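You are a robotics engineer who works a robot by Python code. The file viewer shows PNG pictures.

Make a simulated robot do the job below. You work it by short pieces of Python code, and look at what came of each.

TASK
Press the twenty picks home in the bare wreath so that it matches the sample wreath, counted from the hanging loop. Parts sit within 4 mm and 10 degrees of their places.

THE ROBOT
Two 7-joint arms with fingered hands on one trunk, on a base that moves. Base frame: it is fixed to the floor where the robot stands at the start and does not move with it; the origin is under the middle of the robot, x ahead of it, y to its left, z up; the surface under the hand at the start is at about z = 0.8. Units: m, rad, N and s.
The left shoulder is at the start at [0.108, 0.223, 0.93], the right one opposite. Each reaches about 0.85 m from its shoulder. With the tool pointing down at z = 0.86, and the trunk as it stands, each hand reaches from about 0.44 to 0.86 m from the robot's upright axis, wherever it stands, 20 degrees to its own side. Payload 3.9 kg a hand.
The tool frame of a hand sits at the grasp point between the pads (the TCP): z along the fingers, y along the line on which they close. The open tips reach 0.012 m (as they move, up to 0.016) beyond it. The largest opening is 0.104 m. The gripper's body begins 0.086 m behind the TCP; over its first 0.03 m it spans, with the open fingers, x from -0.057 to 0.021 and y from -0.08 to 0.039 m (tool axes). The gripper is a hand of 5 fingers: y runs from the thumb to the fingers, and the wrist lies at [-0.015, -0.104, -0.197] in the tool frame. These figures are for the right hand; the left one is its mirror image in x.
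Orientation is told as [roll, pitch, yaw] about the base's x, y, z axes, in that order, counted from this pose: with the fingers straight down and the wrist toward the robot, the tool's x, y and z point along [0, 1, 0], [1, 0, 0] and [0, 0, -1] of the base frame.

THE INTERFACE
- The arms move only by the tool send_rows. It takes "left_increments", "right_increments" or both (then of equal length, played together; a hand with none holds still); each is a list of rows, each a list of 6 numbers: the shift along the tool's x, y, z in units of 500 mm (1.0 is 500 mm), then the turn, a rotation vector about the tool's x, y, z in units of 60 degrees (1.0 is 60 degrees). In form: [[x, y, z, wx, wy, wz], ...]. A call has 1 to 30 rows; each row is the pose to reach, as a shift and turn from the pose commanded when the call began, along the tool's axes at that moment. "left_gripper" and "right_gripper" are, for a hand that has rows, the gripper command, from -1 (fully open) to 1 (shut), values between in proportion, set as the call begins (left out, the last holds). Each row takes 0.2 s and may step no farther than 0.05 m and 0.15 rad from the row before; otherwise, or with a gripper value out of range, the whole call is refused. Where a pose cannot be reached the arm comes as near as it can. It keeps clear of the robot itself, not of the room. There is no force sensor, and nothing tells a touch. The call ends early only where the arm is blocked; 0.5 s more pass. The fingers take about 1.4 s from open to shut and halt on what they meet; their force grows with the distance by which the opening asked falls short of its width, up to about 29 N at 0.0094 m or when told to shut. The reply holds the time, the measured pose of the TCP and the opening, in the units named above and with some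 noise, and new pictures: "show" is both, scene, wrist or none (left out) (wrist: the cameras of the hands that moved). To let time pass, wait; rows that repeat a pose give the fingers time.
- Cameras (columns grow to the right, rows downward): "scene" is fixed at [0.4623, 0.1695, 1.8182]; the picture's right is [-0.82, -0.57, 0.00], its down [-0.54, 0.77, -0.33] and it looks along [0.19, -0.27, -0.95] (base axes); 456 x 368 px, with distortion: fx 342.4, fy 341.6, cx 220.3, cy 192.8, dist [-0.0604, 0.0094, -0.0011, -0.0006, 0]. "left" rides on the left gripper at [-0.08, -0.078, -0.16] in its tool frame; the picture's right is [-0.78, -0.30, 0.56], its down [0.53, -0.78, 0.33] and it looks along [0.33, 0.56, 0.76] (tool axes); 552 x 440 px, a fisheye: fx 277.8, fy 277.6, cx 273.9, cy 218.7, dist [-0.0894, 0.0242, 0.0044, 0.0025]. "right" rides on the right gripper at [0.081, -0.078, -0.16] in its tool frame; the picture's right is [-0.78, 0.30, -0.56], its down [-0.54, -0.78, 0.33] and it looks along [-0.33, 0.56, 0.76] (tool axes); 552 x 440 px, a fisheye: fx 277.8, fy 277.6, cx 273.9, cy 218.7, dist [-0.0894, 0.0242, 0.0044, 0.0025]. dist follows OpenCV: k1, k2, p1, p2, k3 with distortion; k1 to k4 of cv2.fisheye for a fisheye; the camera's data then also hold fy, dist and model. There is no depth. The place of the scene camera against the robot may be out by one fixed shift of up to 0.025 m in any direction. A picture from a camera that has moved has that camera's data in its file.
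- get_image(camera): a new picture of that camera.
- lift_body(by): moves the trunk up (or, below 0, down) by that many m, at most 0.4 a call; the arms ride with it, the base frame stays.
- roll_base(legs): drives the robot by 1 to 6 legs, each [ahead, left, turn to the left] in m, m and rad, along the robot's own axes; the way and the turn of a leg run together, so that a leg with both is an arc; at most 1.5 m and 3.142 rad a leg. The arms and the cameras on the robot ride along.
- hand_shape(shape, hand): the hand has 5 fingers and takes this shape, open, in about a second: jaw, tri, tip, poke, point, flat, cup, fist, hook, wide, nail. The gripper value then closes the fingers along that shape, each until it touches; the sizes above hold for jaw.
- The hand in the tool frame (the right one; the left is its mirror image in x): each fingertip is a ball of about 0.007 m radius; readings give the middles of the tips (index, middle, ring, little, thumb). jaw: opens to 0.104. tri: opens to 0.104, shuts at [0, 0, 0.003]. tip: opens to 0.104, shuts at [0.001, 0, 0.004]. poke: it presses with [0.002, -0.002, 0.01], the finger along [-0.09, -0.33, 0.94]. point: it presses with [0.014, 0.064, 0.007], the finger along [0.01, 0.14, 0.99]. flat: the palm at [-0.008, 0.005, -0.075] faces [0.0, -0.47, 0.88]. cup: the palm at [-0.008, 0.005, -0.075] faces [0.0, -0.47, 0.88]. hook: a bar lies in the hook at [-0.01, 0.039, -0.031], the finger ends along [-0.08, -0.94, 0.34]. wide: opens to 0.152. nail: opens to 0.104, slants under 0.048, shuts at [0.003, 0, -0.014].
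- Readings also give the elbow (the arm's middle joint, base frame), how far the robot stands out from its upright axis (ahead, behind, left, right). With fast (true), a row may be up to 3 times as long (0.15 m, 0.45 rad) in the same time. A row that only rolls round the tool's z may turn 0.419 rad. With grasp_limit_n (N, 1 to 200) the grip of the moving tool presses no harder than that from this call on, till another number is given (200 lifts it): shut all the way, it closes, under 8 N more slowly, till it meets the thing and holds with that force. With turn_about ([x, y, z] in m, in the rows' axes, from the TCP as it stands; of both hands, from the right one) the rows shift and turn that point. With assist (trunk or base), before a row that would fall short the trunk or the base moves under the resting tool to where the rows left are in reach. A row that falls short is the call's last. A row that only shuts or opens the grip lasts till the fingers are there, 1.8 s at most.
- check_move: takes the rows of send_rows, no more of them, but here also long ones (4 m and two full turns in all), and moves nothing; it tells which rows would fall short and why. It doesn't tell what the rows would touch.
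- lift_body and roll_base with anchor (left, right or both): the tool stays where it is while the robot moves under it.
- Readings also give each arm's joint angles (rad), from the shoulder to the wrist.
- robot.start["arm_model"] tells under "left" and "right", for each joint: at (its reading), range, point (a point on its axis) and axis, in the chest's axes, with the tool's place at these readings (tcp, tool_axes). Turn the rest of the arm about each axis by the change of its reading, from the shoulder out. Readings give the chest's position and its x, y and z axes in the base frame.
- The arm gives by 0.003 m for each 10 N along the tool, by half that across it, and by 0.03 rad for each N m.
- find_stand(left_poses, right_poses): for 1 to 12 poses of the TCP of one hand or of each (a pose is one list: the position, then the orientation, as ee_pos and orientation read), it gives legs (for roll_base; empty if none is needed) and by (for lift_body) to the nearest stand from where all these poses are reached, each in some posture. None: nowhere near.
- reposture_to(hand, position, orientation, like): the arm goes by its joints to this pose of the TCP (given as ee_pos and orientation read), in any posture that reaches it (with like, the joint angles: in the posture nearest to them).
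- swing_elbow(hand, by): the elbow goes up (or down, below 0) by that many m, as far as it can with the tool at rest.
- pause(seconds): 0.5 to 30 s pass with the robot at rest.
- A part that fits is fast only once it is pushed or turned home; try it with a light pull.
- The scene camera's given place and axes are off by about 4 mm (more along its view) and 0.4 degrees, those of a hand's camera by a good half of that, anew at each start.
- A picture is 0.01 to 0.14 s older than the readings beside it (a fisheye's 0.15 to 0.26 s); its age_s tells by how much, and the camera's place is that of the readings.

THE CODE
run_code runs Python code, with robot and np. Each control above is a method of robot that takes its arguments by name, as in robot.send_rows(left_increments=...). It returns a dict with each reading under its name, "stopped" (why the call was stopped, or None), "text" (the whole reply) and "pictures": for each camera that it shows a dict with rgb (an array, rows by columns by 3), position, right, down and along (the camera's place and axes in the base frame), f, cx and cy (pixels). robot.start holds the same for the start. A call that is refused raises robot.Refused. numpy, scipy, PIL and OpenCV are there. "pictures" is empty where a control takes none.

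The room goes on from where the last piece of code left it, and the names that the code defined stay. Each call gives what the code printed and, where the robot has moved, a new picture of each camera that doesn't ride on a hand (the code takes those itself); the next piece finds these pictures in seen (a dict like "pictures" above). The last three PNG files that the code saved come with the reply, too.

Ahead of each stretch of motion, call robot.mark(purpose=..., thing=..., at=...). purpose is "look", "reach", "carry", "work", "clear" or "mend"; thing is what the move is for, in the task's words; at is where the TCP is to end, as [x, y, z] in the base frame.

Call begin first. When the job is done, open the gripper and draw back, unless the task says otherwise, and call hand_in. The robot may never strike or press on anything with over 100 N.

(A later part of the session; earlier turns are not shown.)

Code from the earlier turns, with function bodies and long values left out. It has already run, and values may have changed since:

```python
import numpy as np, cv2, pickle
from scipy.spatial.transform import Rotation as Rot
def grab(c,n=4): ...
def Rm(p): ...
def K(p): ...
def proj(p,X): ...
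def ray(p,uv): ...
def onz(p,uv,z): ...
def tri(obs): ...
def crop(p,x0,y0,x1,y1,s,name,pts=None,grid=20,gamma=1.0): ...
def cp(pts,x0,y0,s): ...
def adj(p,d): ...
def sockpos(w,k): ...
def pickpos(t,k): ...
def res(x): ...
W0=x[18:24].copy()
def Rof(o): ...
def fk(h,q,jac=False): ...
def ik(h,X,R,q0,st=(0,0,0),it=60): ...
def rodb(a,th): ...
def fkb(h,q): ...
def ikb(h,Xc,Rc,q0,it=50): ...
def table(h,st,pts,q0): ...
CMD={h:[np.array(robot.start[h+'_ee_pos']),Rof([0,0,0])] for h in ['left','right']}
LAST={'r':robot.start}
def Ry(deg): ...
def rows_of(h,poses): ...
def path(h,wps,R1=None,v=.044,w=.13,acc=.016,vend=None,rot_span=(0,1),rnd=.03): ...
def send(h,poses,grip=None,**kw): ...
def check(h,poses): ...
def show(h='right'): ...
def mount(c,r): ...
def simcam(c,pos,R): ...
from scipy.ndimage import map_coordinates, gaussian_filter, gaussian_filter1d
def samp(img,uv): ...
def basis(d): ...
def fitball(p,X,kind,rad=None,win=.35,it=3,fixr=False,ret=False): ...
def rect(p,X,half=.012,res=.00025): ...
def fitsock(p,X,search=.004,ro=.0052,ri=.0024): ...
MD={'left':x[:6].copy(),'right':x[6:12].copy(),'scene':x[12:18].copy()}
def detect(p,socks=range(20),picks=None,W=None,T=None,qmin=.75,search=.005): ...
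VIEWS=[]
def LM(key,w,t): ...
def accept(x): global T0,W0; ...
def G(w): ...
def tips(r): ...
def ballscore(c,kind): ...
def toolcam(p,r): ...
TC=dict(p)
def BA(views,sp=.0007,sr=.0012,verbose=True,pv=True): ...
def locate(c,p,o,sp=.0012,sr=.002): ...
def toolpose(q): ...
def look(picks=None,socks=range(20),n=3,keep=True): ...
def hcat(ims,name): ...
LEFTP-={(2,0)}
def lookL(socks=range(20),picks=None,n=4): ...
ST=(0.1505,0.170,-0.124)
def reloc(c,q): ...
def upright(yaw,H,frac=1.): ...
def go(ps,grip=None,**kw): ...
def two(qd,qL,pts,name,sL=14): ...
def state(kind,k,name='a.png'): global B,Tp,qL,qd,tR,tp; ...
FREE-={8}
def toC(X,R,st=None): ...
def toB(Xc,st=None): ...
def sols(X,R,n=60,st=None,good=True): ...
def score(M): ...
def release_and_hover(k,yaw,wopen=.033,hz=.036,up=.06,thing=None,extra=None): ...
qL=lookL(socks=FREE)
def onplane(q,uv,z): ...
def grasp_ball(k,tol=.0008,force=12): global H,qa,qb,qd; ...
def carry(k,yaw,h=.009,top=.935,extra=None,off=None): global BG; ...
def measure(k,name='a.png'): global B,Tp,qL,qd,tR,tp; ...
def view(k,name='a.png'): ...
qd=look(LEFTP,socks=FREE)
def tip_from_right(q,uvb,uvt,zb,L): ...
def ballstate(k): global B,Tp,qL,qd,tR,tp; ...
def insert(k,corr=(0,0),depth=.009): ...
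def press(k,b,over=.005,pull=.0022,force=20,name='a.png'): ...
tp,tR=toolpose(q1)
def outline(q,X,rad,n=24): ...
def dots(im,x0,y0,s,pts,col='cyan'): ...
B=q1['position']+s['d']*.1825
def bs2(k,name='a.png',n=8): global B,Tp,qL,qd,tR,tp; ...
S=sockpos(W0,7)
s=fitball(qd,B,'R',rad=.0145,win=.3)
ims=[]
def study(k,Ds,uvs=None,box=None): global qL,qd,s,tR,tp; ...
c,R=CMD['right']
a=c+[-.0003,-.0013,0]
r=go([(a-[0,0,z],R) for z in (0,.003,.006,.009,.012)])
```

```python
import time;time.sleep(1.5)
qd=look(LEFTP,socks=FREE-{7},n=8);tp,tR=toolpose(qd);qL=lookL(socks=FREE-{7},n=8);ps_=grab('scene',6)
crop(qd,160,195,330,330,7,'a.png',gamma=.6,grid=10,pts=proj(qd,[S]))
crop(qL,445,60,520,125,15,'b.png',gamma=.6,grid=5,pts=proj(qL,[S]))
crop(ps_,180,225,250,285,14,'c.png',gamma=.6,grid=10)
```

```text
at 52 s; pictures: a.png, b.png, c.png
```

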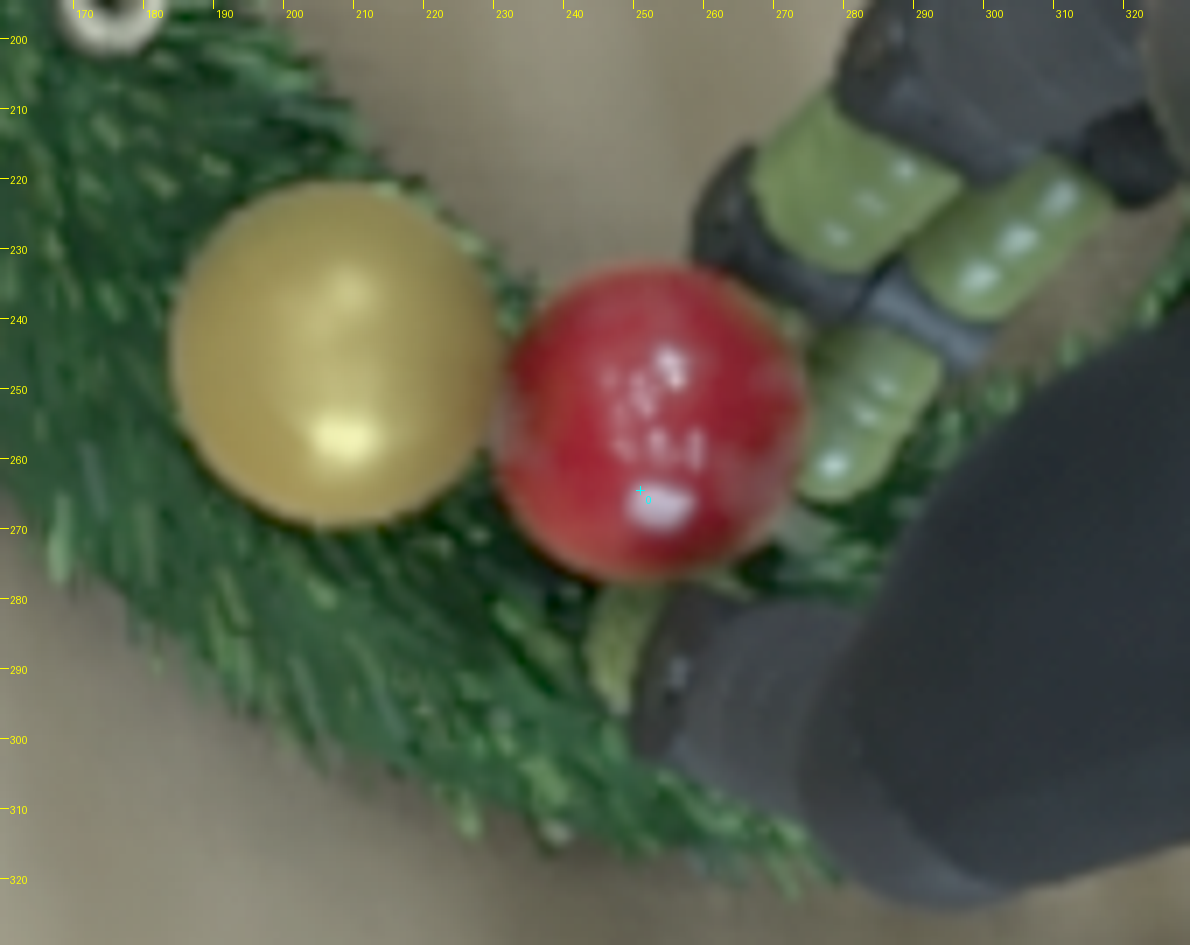

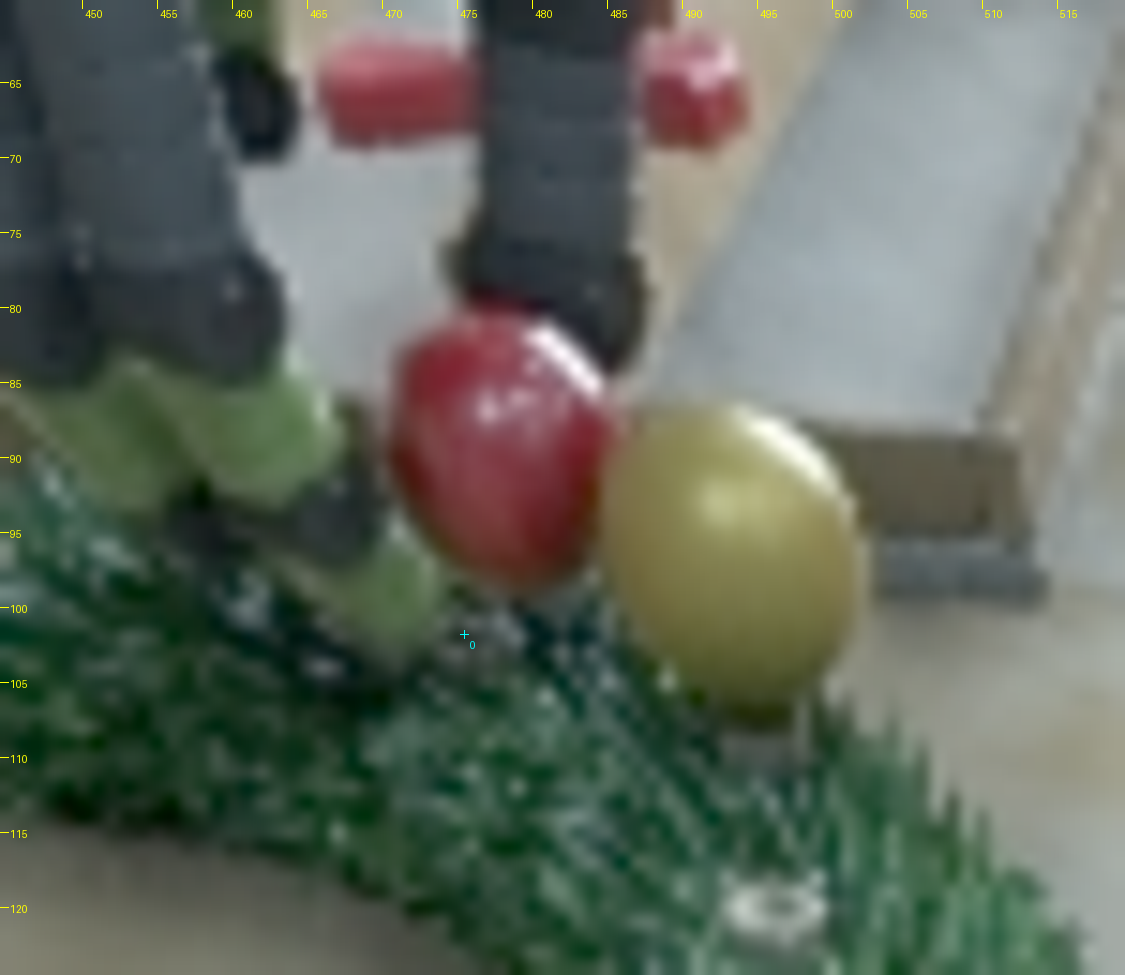

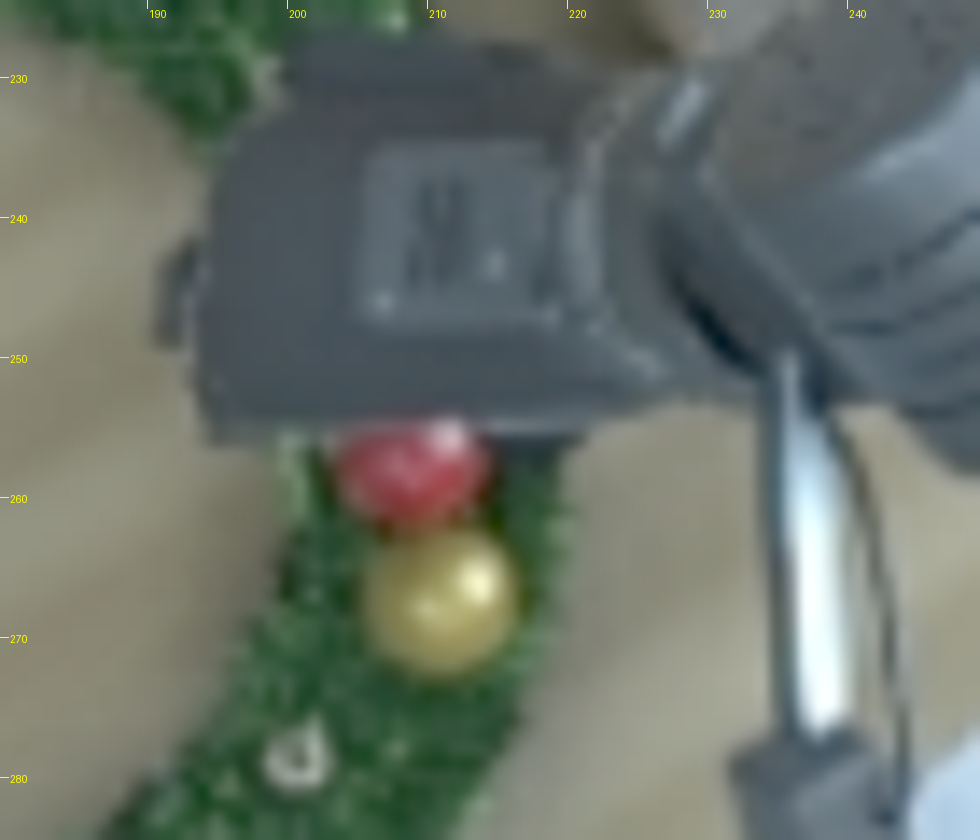

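```python
s=fitball(qd,qd['position']+ray(qd,(252.1,254.8))[0]*.178,'R',rad=.0145,win=.15);B=qd['position']+s['d']*.178
sL=fitball(qL,B,'R',win=.12,fixr=True);B,rr=tri([(qd,s['uv']),(qL,sL['uv'])]);bt=tR.T@(B-tp);print((B-S)*1e3,bt*1e3,rr,sL['n'],np.linalg.norm(B-qd['position'])*np.sin(s['al']))
c,R=CMD['right'];c_ref=c.copy();bt0=bt.copy()
def at_ball(bt_new): return c_ref+R@(bt0-np.array(bt_new))
r=go([(at_ball([bt0[0],bt0[1]-.0021,z]),R) for z in (bt0[2]+.001,bt0[2]+.006,bt0[2]+.011,.006)],G(.019));show();print(r['right_fingertips'])
def snap(name='a.png'):
    global qd,qL,tp,tR,s,B
    qd=look(LEFTP,socks=FREE-{7},n=6);tp,tR=toolpose(qd);qL=lookL(socks=FREE-{7},n=6)
    s=fitball(qd,B,'R',rad=.0145,win=.4);sL=fitball(qL,B,'R',win=.2,fixr=True);B,rr=tri([(qd,s['uv']),(qL,sL['uv'])]);print('ball-sock',(B-S)*1e3,'in tool',tR.T@(B-tp)*1e3,rr,s['uv'],s['n'],sL['n'],np.linalg.norm(B-qd['position'])*np.sin(s['al']))
    hcat([crop(qd,205,220,305,310,7,None,gamma=.6,grid=10,pts=proj(qd,[S])),crop(qL,458,70,500,112,15,None,gamma=.6,grid=5,pts=proj(qL,[S]))],name)
snap()
```

```text
[-10.6121   9.0736  23.8389] [ 17.2725  -2.9941 -10.2596] [array([-0.4,  0.1]), array([-0.1, -0.1])] 51 0.014402437852569835
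t 53.1 pos [0.5846, 0.0402, 0.861] ori [-0.043, 0.021, 0.521] w 0.0184 cmd [0.5849 0.0412 0.8612] q [-0.731, 2.363, 1.578, 2.262, 1.538, -1.243, 0.913]
[[0.009, 0.0168, 0.0037], [-0.0081, 0.0167, 0.0045], [-0.0252, -0.0069, -0.0565], [-0.0362, -0.0085, -0.0623], [-0.0004, -0.0187, 0.0031]]
ball-sock [-10.8762  10.2024  29.4108] in tool [18.5195 -3.976   0.3617] [array([-0.2,  0. ]), array([-0.1, -0. ])] [242.0738 258.7589] 70 67 0.01447163211588429
at 53 s; pictures: scene, a.png
```

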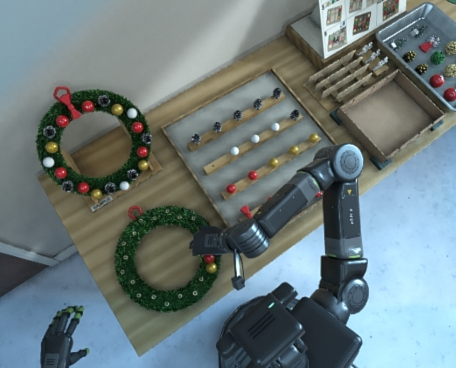

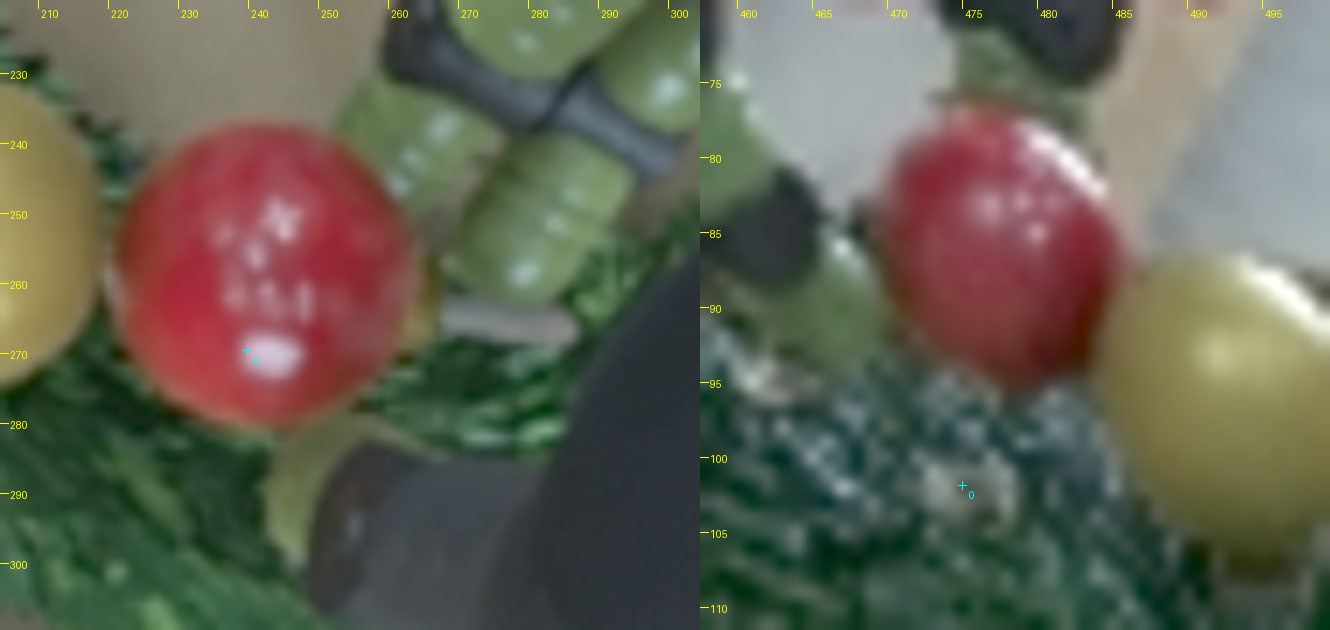

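```python
time.sleep(1.0);snap()
G8=sockpos(W0,8)+[0,0,.0165];g=fitball(qd,G8,'G',rad=.0145,win=.15);gL=fitball(qL,G8,'G',win=.15,fixr=True);Gb,rr=tri([(qd,g['uv']),(qL,gL['uv'])]);print((Gb-sockpos(W0,8))*1e3,rr,np.linalg.norm(Gb-B),tR.T@(Gb-tp))
d=ray(qd,(286,266.8))[0];o=qd['position']-B;t=-(o@d)+np.sqrt((o@d)**2-o@o+.0365**2);T_=qd['position']+t*d;print('tip in tool',tR.T@(T_-tp),(T_-B)/.0365)
ft=tp+np.array(LAST['r']['right_fingertips'])[[0,1,4]]@tR.T;print(np.linalg.norm(ft-B,axis=1))
im=crop(qL,450,62,505,112,18,None,gamma=.6,grid=5,pts=proj(qL,list(ft)+[T_]));im.save('b.png')
crop(qd,205,220,305,310,11,'c.png',gamma=.6,grid=10,pts=proj(qd,list(ft)+[T_]))
```

```text
ball-sock [-10.847   10.1857  29.3954] in tool [18.4905 -3.9639  0.3714] [array([-0.1,  0. ]), array([-0.1, -0. ])] [242.1013 258.7703] 74 64 0.014497770513030254
[-0.2715 -0.0113 18.3082] [array([ 0., -0.]), array([0., 0.])] 0.029814746060878673 [ 0.0453 -0.0125  0.0104]
tip in tool [-0.0158  0.0086  0.0006] [ 0.7677 -0.64    0.0322]
[0.0231 0.0339 0.0241]
at 53 s; pictures: a.png, b.png, c.png
```

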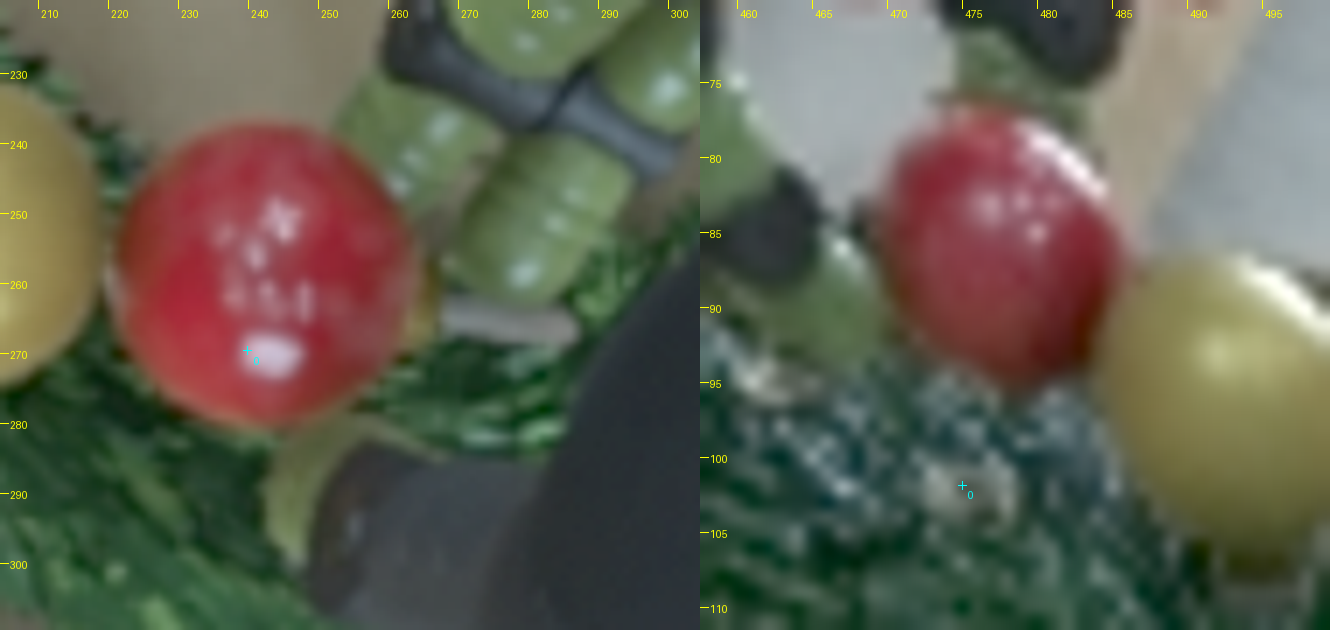

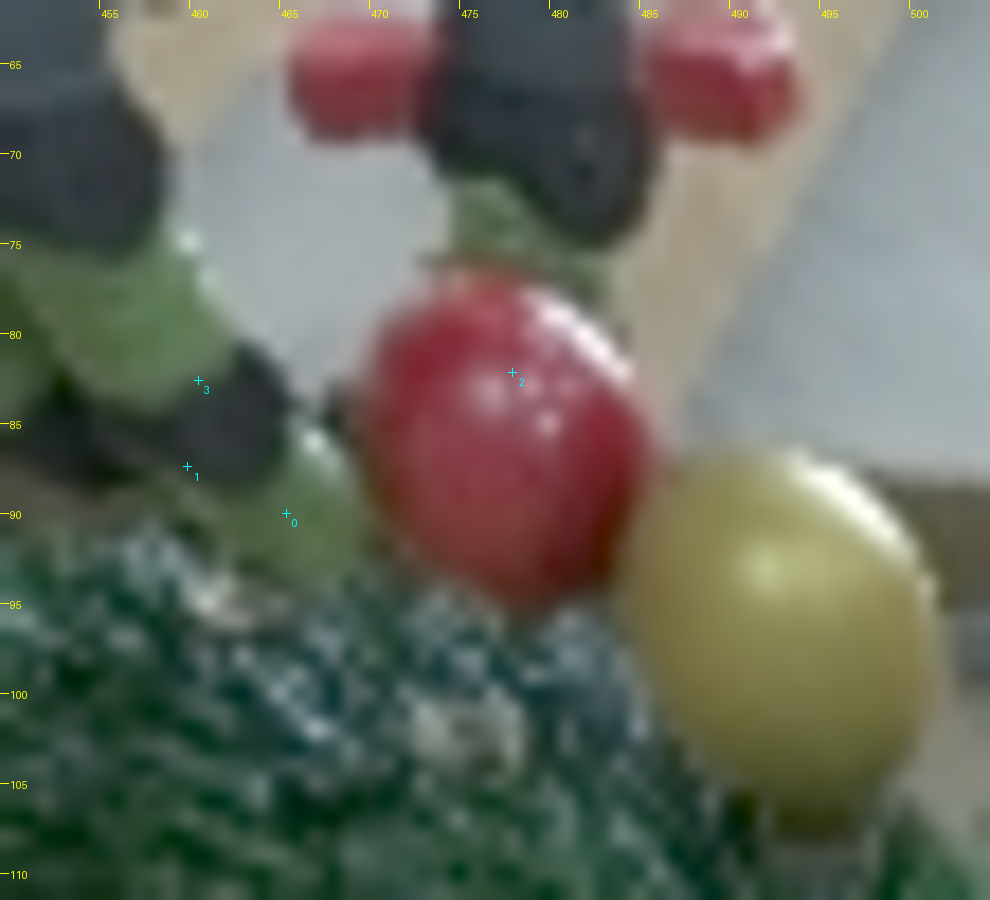

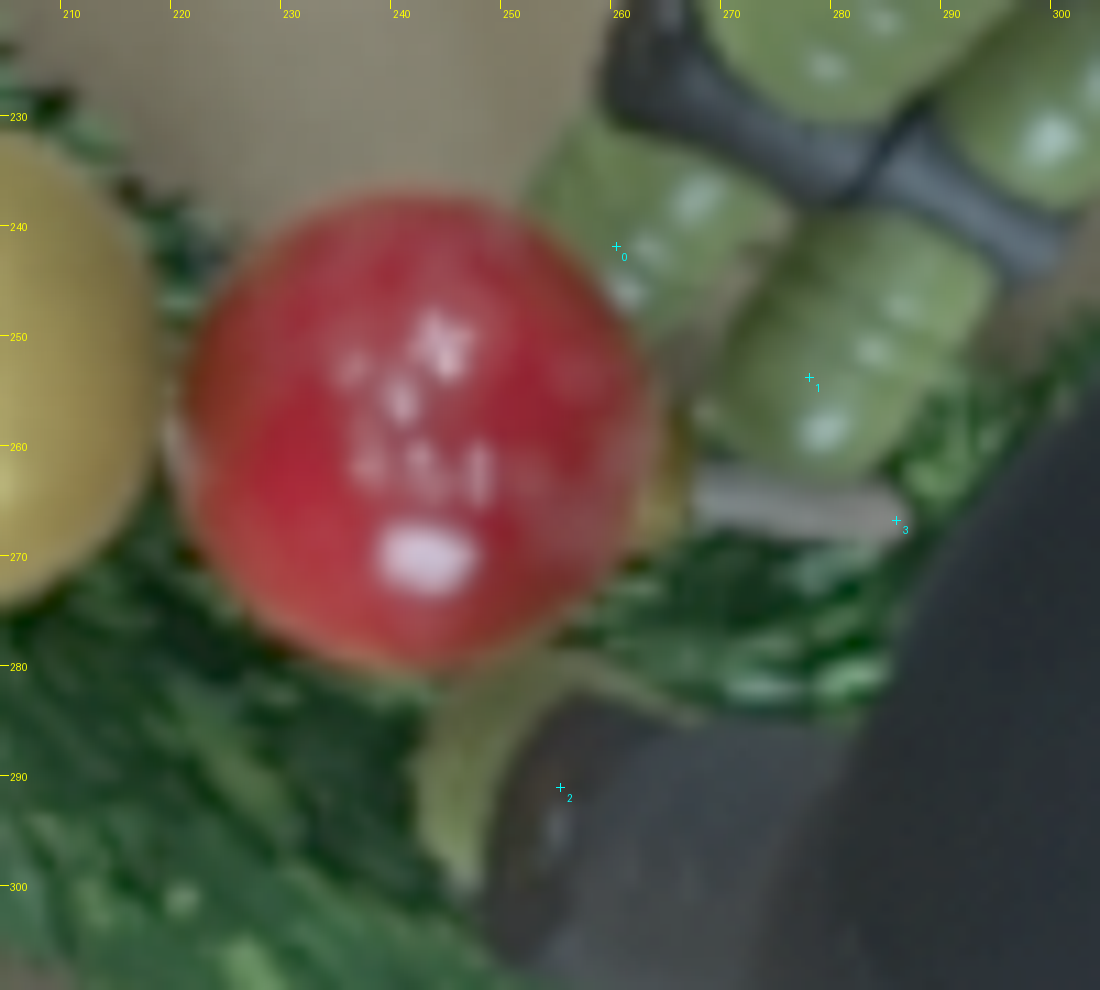

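```python
c,R=CMD['right']
r=go([(c-[0,0,z],R) for z in (.003,.007,.011,.0145)]);snap('a.png')
c,R=CMD['right']
r=go([(c+R@[.002,-.0005,0],R),(c+R@[.004,-.001,0],R)],G(.025));print(r['right_fingertips']);snap('b.png')
```

```text
ball-sock [-8.4276  8.8882 23.0379] in tool [15.9525 -2.7684 -6.8704] [array([ 3.2, -1. ]), array([1.2, 0.7])] [247.7    257.7948] 65 39 0.014348808258487028
[[0.0083, 0.02, 0.0041], [-0.0076, 0.0186, 0.0036], [-0.0252, -0.0069, -0.0565], [-0.0362, -0.0085, -0.0623], [-0.0002, -0.022, 0.0022]]
ball-sock [-6.8179  8.7975 15.5021] in tool [12.396  -0.8811 -0.3405] [array([ 2.9, -0.9]), array([1.1, 0.7])] [248.4007 260.0191] 59 44 0.014677977024453413
at 55 s; pictures: scene, a.png, b.png
```

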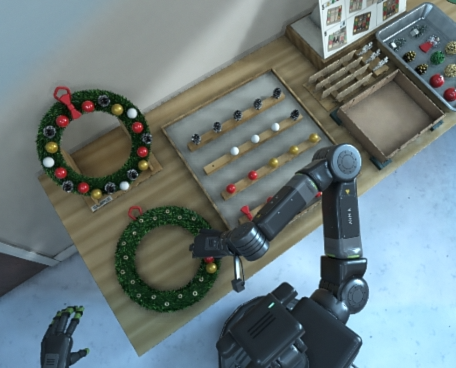

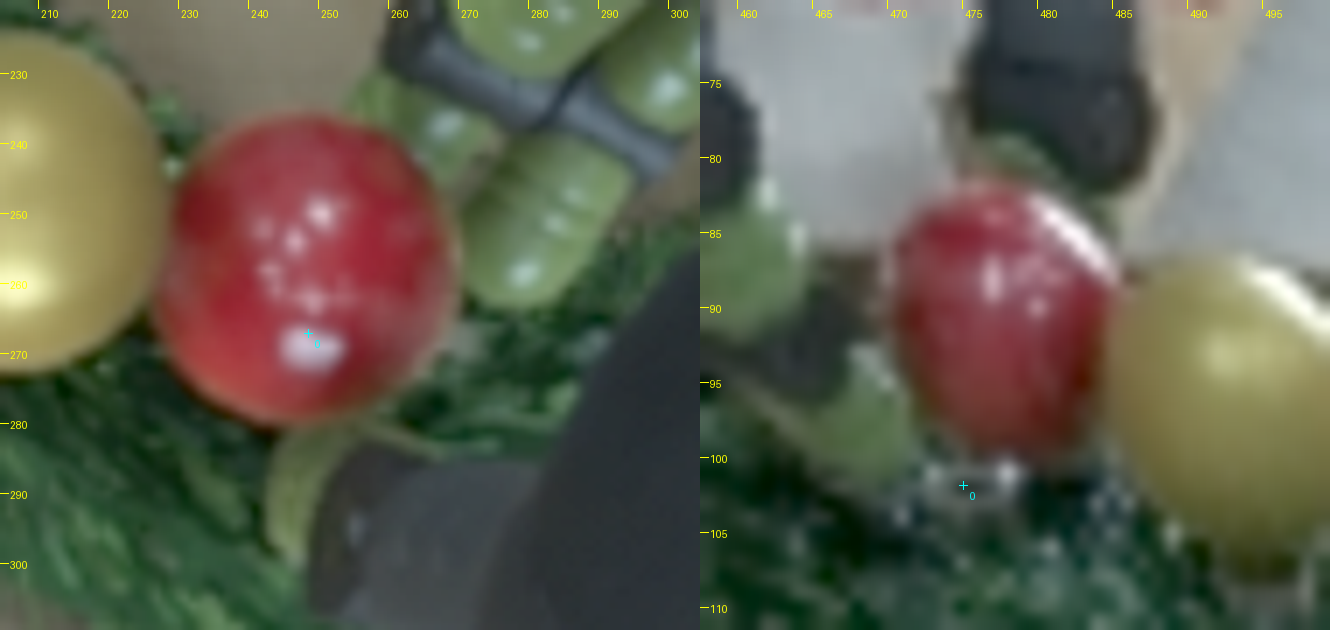

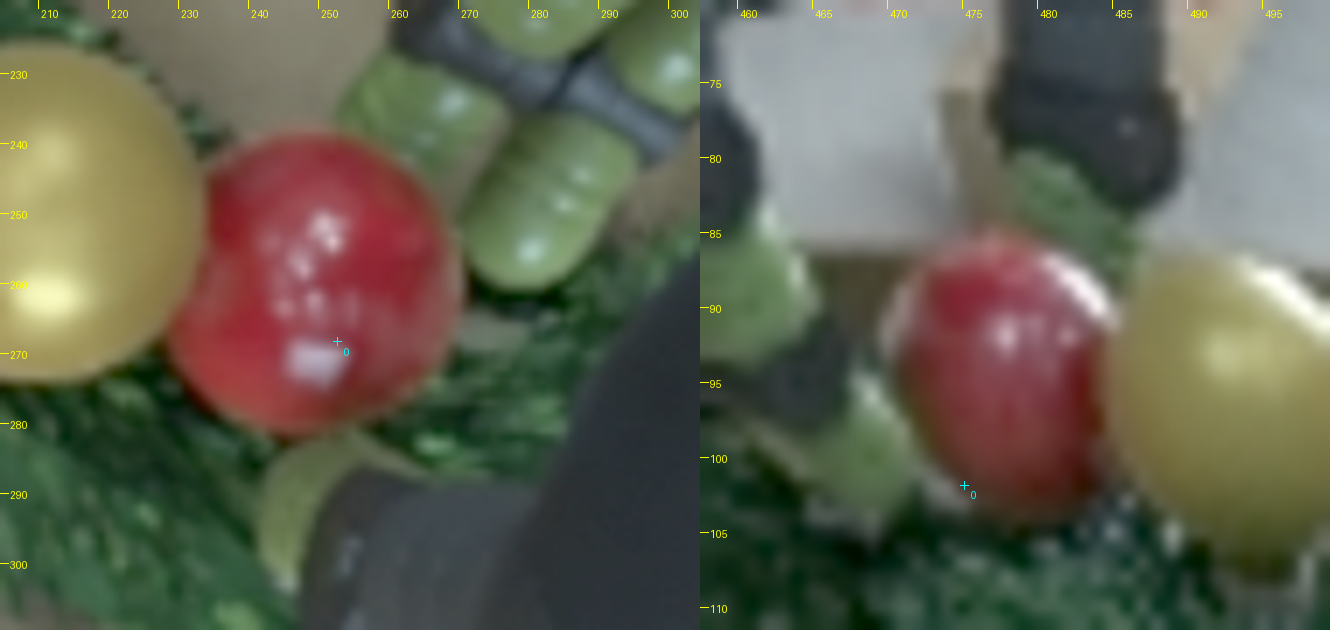

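```python
def stereo_ball(B0,kind='R',rad=.0145,mask=None,show_=None):
    """direction from the right camera, depth from a search along that ray in the left picture"""
    s=fitball(qd,B0,kind,rad=rad,win=.35);D0=(B0-qd['position'])@s['d'];Ds=D0+np.arange(-.012,.0121,.0004);sc=[]
    img=qL['rgb'].astype(float)
    for D in Ds:
        X=qd['position']+s['d']*D;px=np.linalg.norm(X-qL['position'])/278
        a=ballscore(samp(img,outline(qL,X,rad-1.0*px,60)),kind);b=ballscore(samp(img,outline(qL,X,rad+1.0*px,60)),kind);sc.append(np.clip(a-b,-10,30).mean())
    D=Ds[int(np.argmax(gaussian_filter1d(sc,1.5)))];return qd['position']+s['d']*D,s,rad/np.sin(s['al'])-D
def snap(name='a.png',k=7):
    global qd,qL,tp,tR,s,B
    S=sockpos(W0,k);qd=look(LEFTP,socks=FREE-{k},n=6);tp,tR=toolpose(qd);qL=lookL(socks=FREE-{k},n=6)
    B,s,dr=stereo_ball(B);print('ball-sock',(B-S)*1e3,'in tool',tR.T@(B-tp)*1e3,s['uv'],s['n'],'size says',dr*1e3)
    u=proj(qL,B)[0].astype(int)
    hcat([crop(qd,205,220,305,310,7,None,gamma=.6,grid=10,pts=proj(qd,[S])),dots(crop(qL,u[0]-21,u[1]-18,u[0]+21,u[1]+24,15,None,gamma=.6,grid=5,pts=proj(qL,[S])),u[0]-21,u[1]-18,15,outline(qL,B,.0145))],name)
snap('a.png');bt=tR.T@(B-tp)
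c,R=CMD['right'];d=bt-np.array([0,-.0008,bt[2]])
r=go([(c+R@(d*f),R) for f in (.4,.8,1.)],G(.031));print(r['right_fingertips']);snap('b.png')
```

```text
ball-sock [-9.3088  9.5118 15.7371] in tool [14.2462 -2.6797 -0.6335] [248.4477 259.9715] 62 size says -0.4045324161705832
[[0.0086, 0.0233, 0.0037], [-0.0079, 0.0225, 0.0043], [-0.0252, -0.0069, -0.0565], [-0.0362, -0.0085, -0.0623], [-0.0006, -0.0239, 0.0028]]
ball-sock [-9.171   9.3841 15.861 ] in tool [-0.3657 -0.6014 -0.704 ] [266.5593 267.5323] 55 size says 2.488090034222068
at 56 s; pictures: scene, a.png, b.png
```

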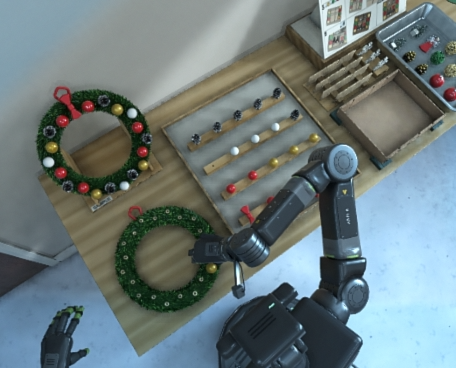

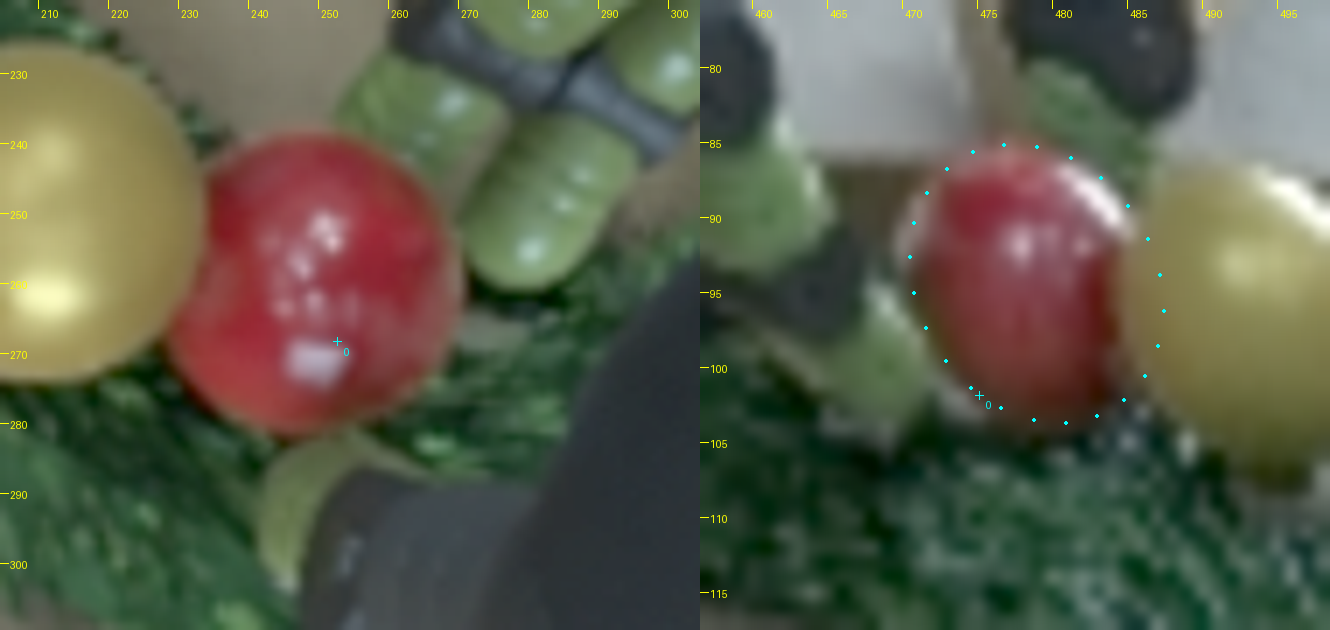

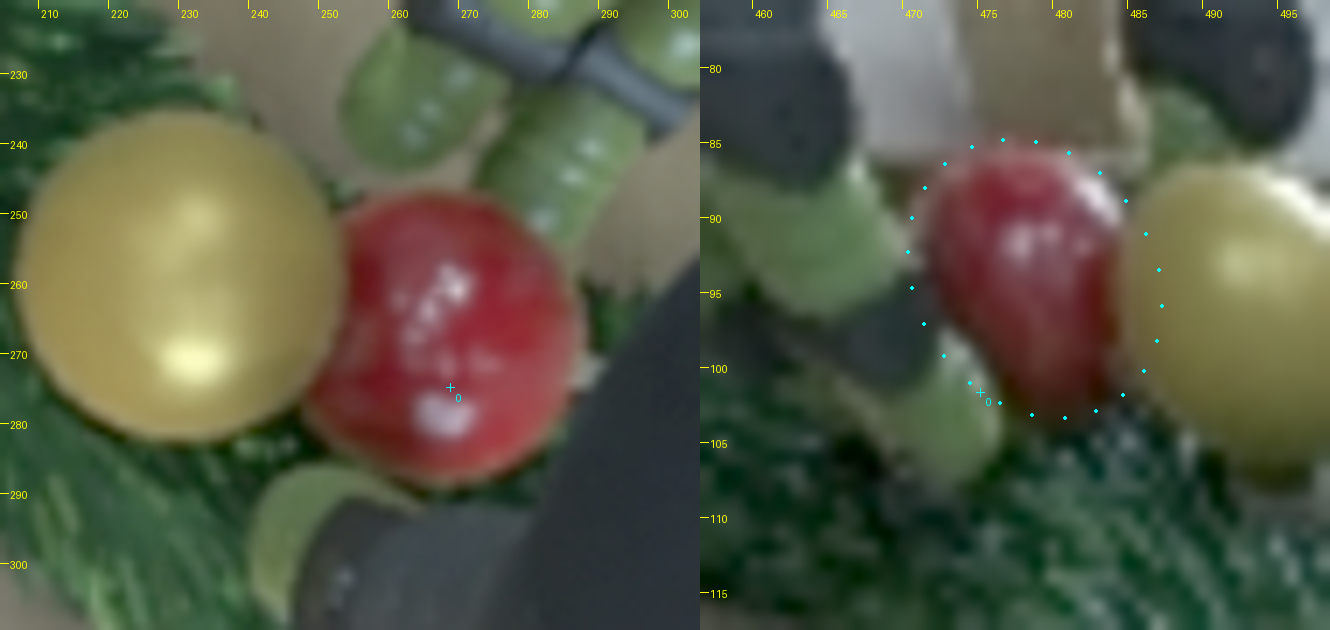

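```python
qprev=[v for v in VIEWS if v[0]=='right'][-2];qq,_,_=locate('right',qprev[1],qprev[2])
LST=.038
B=B+s['d']*.0008
for uv in [(277,267.8),(279,268.2),(281,268.5)]:
    d=ray(qq,uv)[0];o=qq['position']-B;t=-(o@d)+np.sqrt((o@d)**2-o@o+LST**2);T_=qq['position']+t*d;v=(T_-B)/LST;print(uv,(T_-S)*1e3,np.degrees(np.arctan2(v[1],v[0])),np.degrees(np.arcsin(v[2])))
crop(qq,255,250,300,285,20,'a.png',gamma=.55,grid=5)
def Rlean(yaw,al,pitch=0): return Ry(yaw)@Rot.from_euler('y',-np.radians(al)).as_matrix()@Rot.from_euler('x',-np.radians(pitch)).as_matrix()
off=tp-CMD['right'][0];EQt=np.array([0,-.0007,.0048])
for yaw in (45,55,65):
  for al in (20,28,35):
    R=Rlean(yaw,al);ps=path('right',[B-R@EQt-off],R,w=.08);print(yaw,al,(R@[0,0,-1]).round(2),len(ps),check('right',ps).split('\n')[0][:150],ik('right',B-R@EQt,R,LAST['r']['right_joint angles'],ST)[0].round(2))
for yaw in (20,35,50):
  for al in (-35,-42):
    R=Rlean(yaw,al);ps=path('right',[S+[0,0,.1],S+[0,0,.03]],R,w=.12,rot_span=(0,.6));print('ins',yaw,al,len(ps),check('right',ps).split('\n')[0][:150],ik('right',S+[0,0,.03],R,LAST['r']['right_joint angles'],ST)[0].round(2))
```

```text
(277, 267.8) [ 19.4678 -11.2575   0.0748] -36.00896739245111 -23.476113934712952
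(279, 268.2) [ 19.7064 -12.0885   1.763 ] -36.86662302863422 -20.728455961148605
(281, 268.5) [ 19.9233 -12.8249   3.5264] -37.593944789980775 -17.91077928140312
45 20 [-0.24  0.24  0.94] 5 every row is in reach [-0.55  2.48  1.35  2.38  1.37 -1.11  0.82]
45 28 [-0.33  0.33  0.88] 7 every row is in reach [-0.57  2.55  1.39  2.43  1.26 -1.24  0.89]
45 35 [-0.41  0.41  0.82] 8 right hand would fall short: row 7, 8 (row 7: joint 2 at its end (1 is at the shoulder); short by 0.002 m and 0.087 rad; another posture of the arm re [-0.61  2.57  1.43  2.46  1.17 -1.39  0.93]
55 20 [-0.28  0.2   0.94] 7 every row is in reach [-0.53  2.41  1.31  2.37  1.43 -0.97  0.59]
55 28 [-0.38  0.27  0.88] 8 every row is in reach [-0.55  2.46  1.34  2.44  1.27 -1.08  0.69]
55 35 [-0.47  0.33  0.82] 9 every row is in reach [-0.57  2.52  1.37  2.49  1.15 -1.2   0.76]
65 20 [-0.31  0.14  0.94] 9 every row is in reach [-0.51  2.36  1.26  2.35  1.53 -0.84  0.32]
65 28 [-0.43  0.2   0.88] 10 every row is in reach [-0.52  2.39  1.29  2.43  1.33 -0.91  0.46]
65 35 [-0.52  0.24  0.82] 11 every row is in reach [-0.54  2.42  1.31  2.5   1.16 -1.    0.56]
ins 20 -35 10 every row is in reach [-0.52  2.13  1.06  2.23  1.95 -0.58  0.82]
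ins 20 -42 12 every row is in reach [-0.58  2.09  1.06  2.21  2.08 -0.53  0.7 ]
ins 35 -35 10 every row is in reach [-0.69  2.16  1.22  2.07  2.27 -0.73  0.32]
ins 35 -42 12 every row is in reach [-0.77  2.14  1.25  2.04  2.39 -0.73  0.23]
ins 50 -35 11 every row is in reach [-0.82  2.24  1.33  1.91  2.45 -0.93 -0.02]
ins 50 -42 13 every row is in reach [-0.89  2.24  1.36  1.86  2.55 -0.96 -0.07]
at 56 s; pictures: scene, a.png
```

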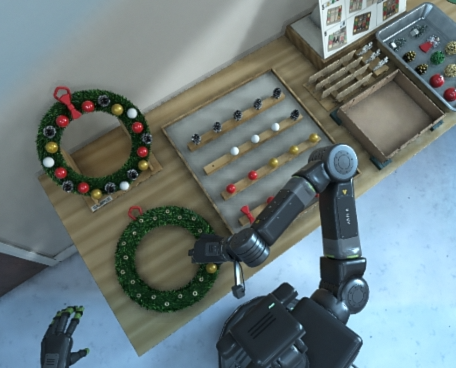

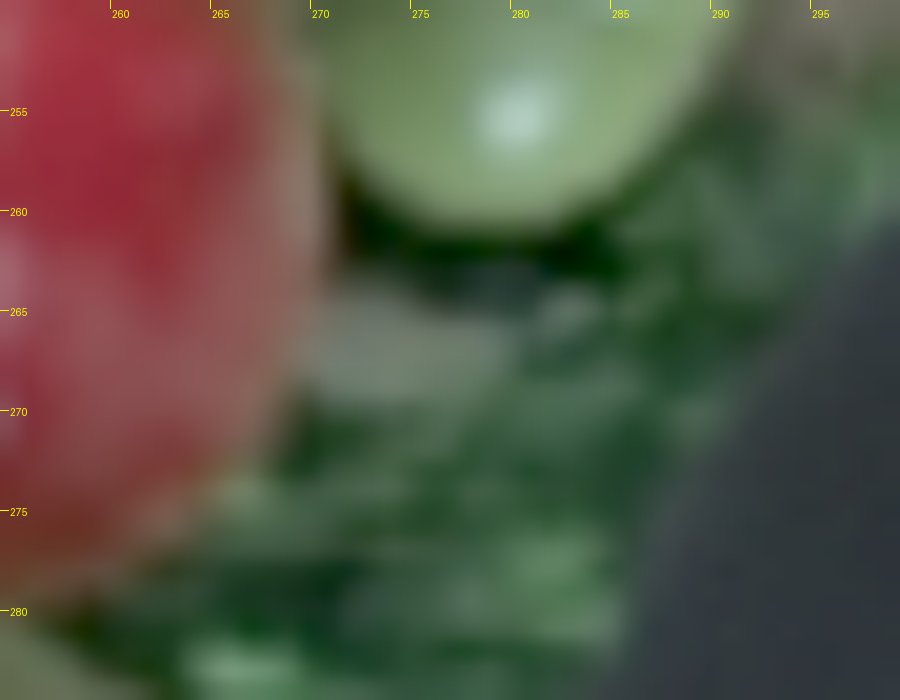

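```python
def about(Pw,Pt0,Pt1,R1,w=.09,off=np.zeros(3)):
    """poses that turn the hand about the world point Pw, which moves from Pt0 to Pt1 in the tool"""
    c,R0_=CMD['right'];rv=Rot.from_matrix(R1@R0_.T).as_rotvec();n=max(2,int(np.ceil(np.linalg.norm(rv)/w)));Pc=c+R0_@Pt0;out=[]
    for i in range(1,n+1):
        f=i/n;f=f*f*(3-2*f)*.5+f*.5;R=Rot.from_rotvec(rv*f).as_matrix()@R0_;out.append((Pc-R@(Pt0+(Pt1-Pt0)*f),R))
    return out
R=Rlean(55,33);r=go(about(B,tR.T@(B-tp),EQt,R),G(.036));show();print(r['right_fingertips'])
Bw=B.copy();snap('a.png');print('ball by earlier place, in tool',tR.T@(Bw-tp)*1e3,proj(qd,Bw),qd['rms'],len(qd['o']))
crop(qd,0,0,552,440,2,'b.png',grid=50)
```

```text
t 57.9 pos [0.5743, 0.0575, 0.851] ori [-0.578, -0.001, 0.96] w 0.0348 cmd [0.5716 0.0569 0.8499] q [-0.677, 2.498, 1.503, 2.485, 1.187, -1.272, 0.716]
[[0.0085, 0.0252, 0.0041], [-0.0087, 0.0263, 0.0034], [-0.0252, -0.0069, -0.0565], [-0.0362, -0.0085, -0.0623], [-0.0004, -0.0269, 0.0034]]
ball-sock [-9.0563  9.1138 15.4826] in tool [-0.3528 -1.2454  5.9049] [261.2977 270.0349] 46 size says 2.008766239804366
ball by earlier place, in tool [-0.3742 -0.9584  6.2411] [[261.2031 269.7898]] 0.18892898932383506 6
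at 58 s; pictures: scene, a.png, b.png
```

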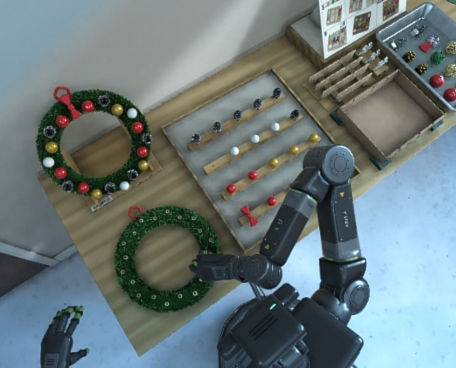

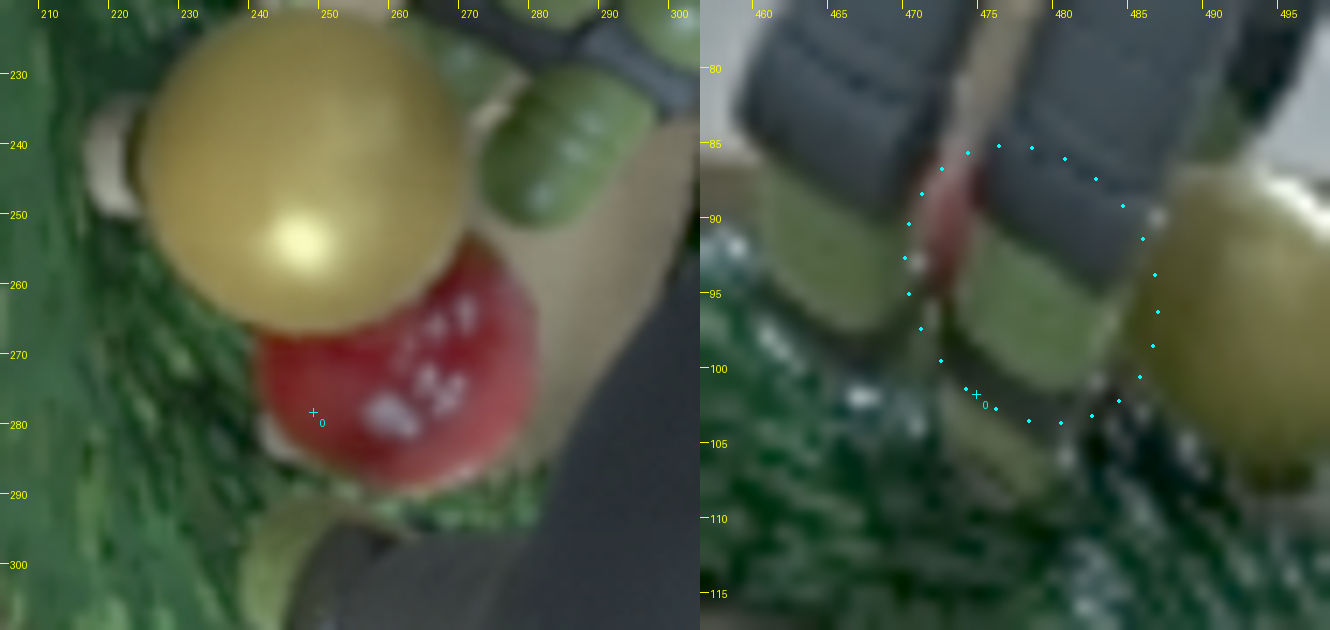

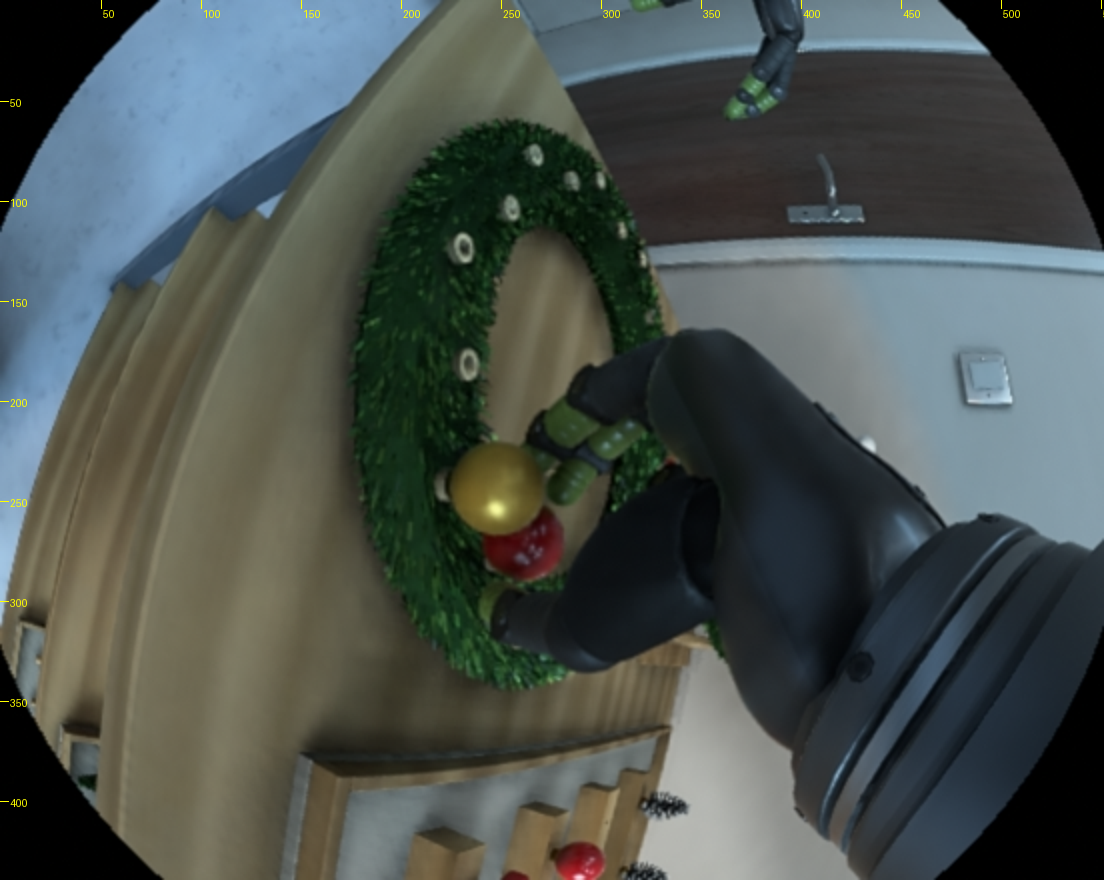

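```python
c,R=CMD['right'];a=c+R@[-.0005,-.0003,.0012]
go([(a,R)]);r=go([(a,R),(a,R)],G(.021),grasp_limit_n=5);show();print(r['right_fingertips'])
def inhand(q=None,kind='R',z=.0048,n=3):
    p=grab('right',n) if q is None else q;tc=adj(TC,MD['right']);tc['rgb']=p['rgb'];s=fitball(tc,np.array([0,-.0006,z]),kind,rad={'W':.013}.get(kind,.0145),win=.3)
    return s,tc
s,tc=inhand();print(s['uv'],s['n'],s['al']);im1=crop(tc,220,220,310,320,6,None,gamma=.7)
if np.linalg.norm(s['uv']-[261.8,269])<2:
    r=go([(a+[.0007*min(z,.006)/.006,-.0007*min(z,.006)/.006,z],R) for z in (.003,.008,.016,.026,.036)]);show();print(r['right_fingertips'])
    s,tc=inhand();print(s['uv'],s['n'],s['al'])
hcat([im1,crop(tc,220,220,310,320,6,None,gamma=.7)],'a.png')
```

```text
t 59.8 pos [0.5734, 0.0565, 0.849] ori [-0.574, -0.001, 0.961] w 0.0247 cmd [0.5723 0.0561 0.8492] q [-0.679, 2.492, 1.499, 2.485, 1.183, -1.269, 0.714]
[[0.0092, 0.0176, 0.0036], [-0.0083, 0.0203, 0.0041], [-0.0252, -0.0071, -0.0615], [-0.0362, -0.0062, -0.0663], [0.0004, -0.0213, 0.0027]]
[262.472  269.1862] 44 0.07310548713343575
t 61.3 pos [0.5731, 0.0555, 0.8851] ori [-0.572, -0.003, 0.961] w 0.0241 cmd [0.573  0.0554 0.8852] q [-0.607, 2.473, 1.567, 2.429, 1.332, -1.271, 0.628]
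[[0.0092, 0.0176, 0.0036], [-0.0088, 0.0195, 0.0037], [-0.0248, -0.0054, -0.0638], [-0.0363, -0.0062, -0.0692], [0.0, -0.0203, 0.0036]]
[263.1447 269.0469] 59 0.07291660965436586
at 61 s; pictures: scene, a.png
```

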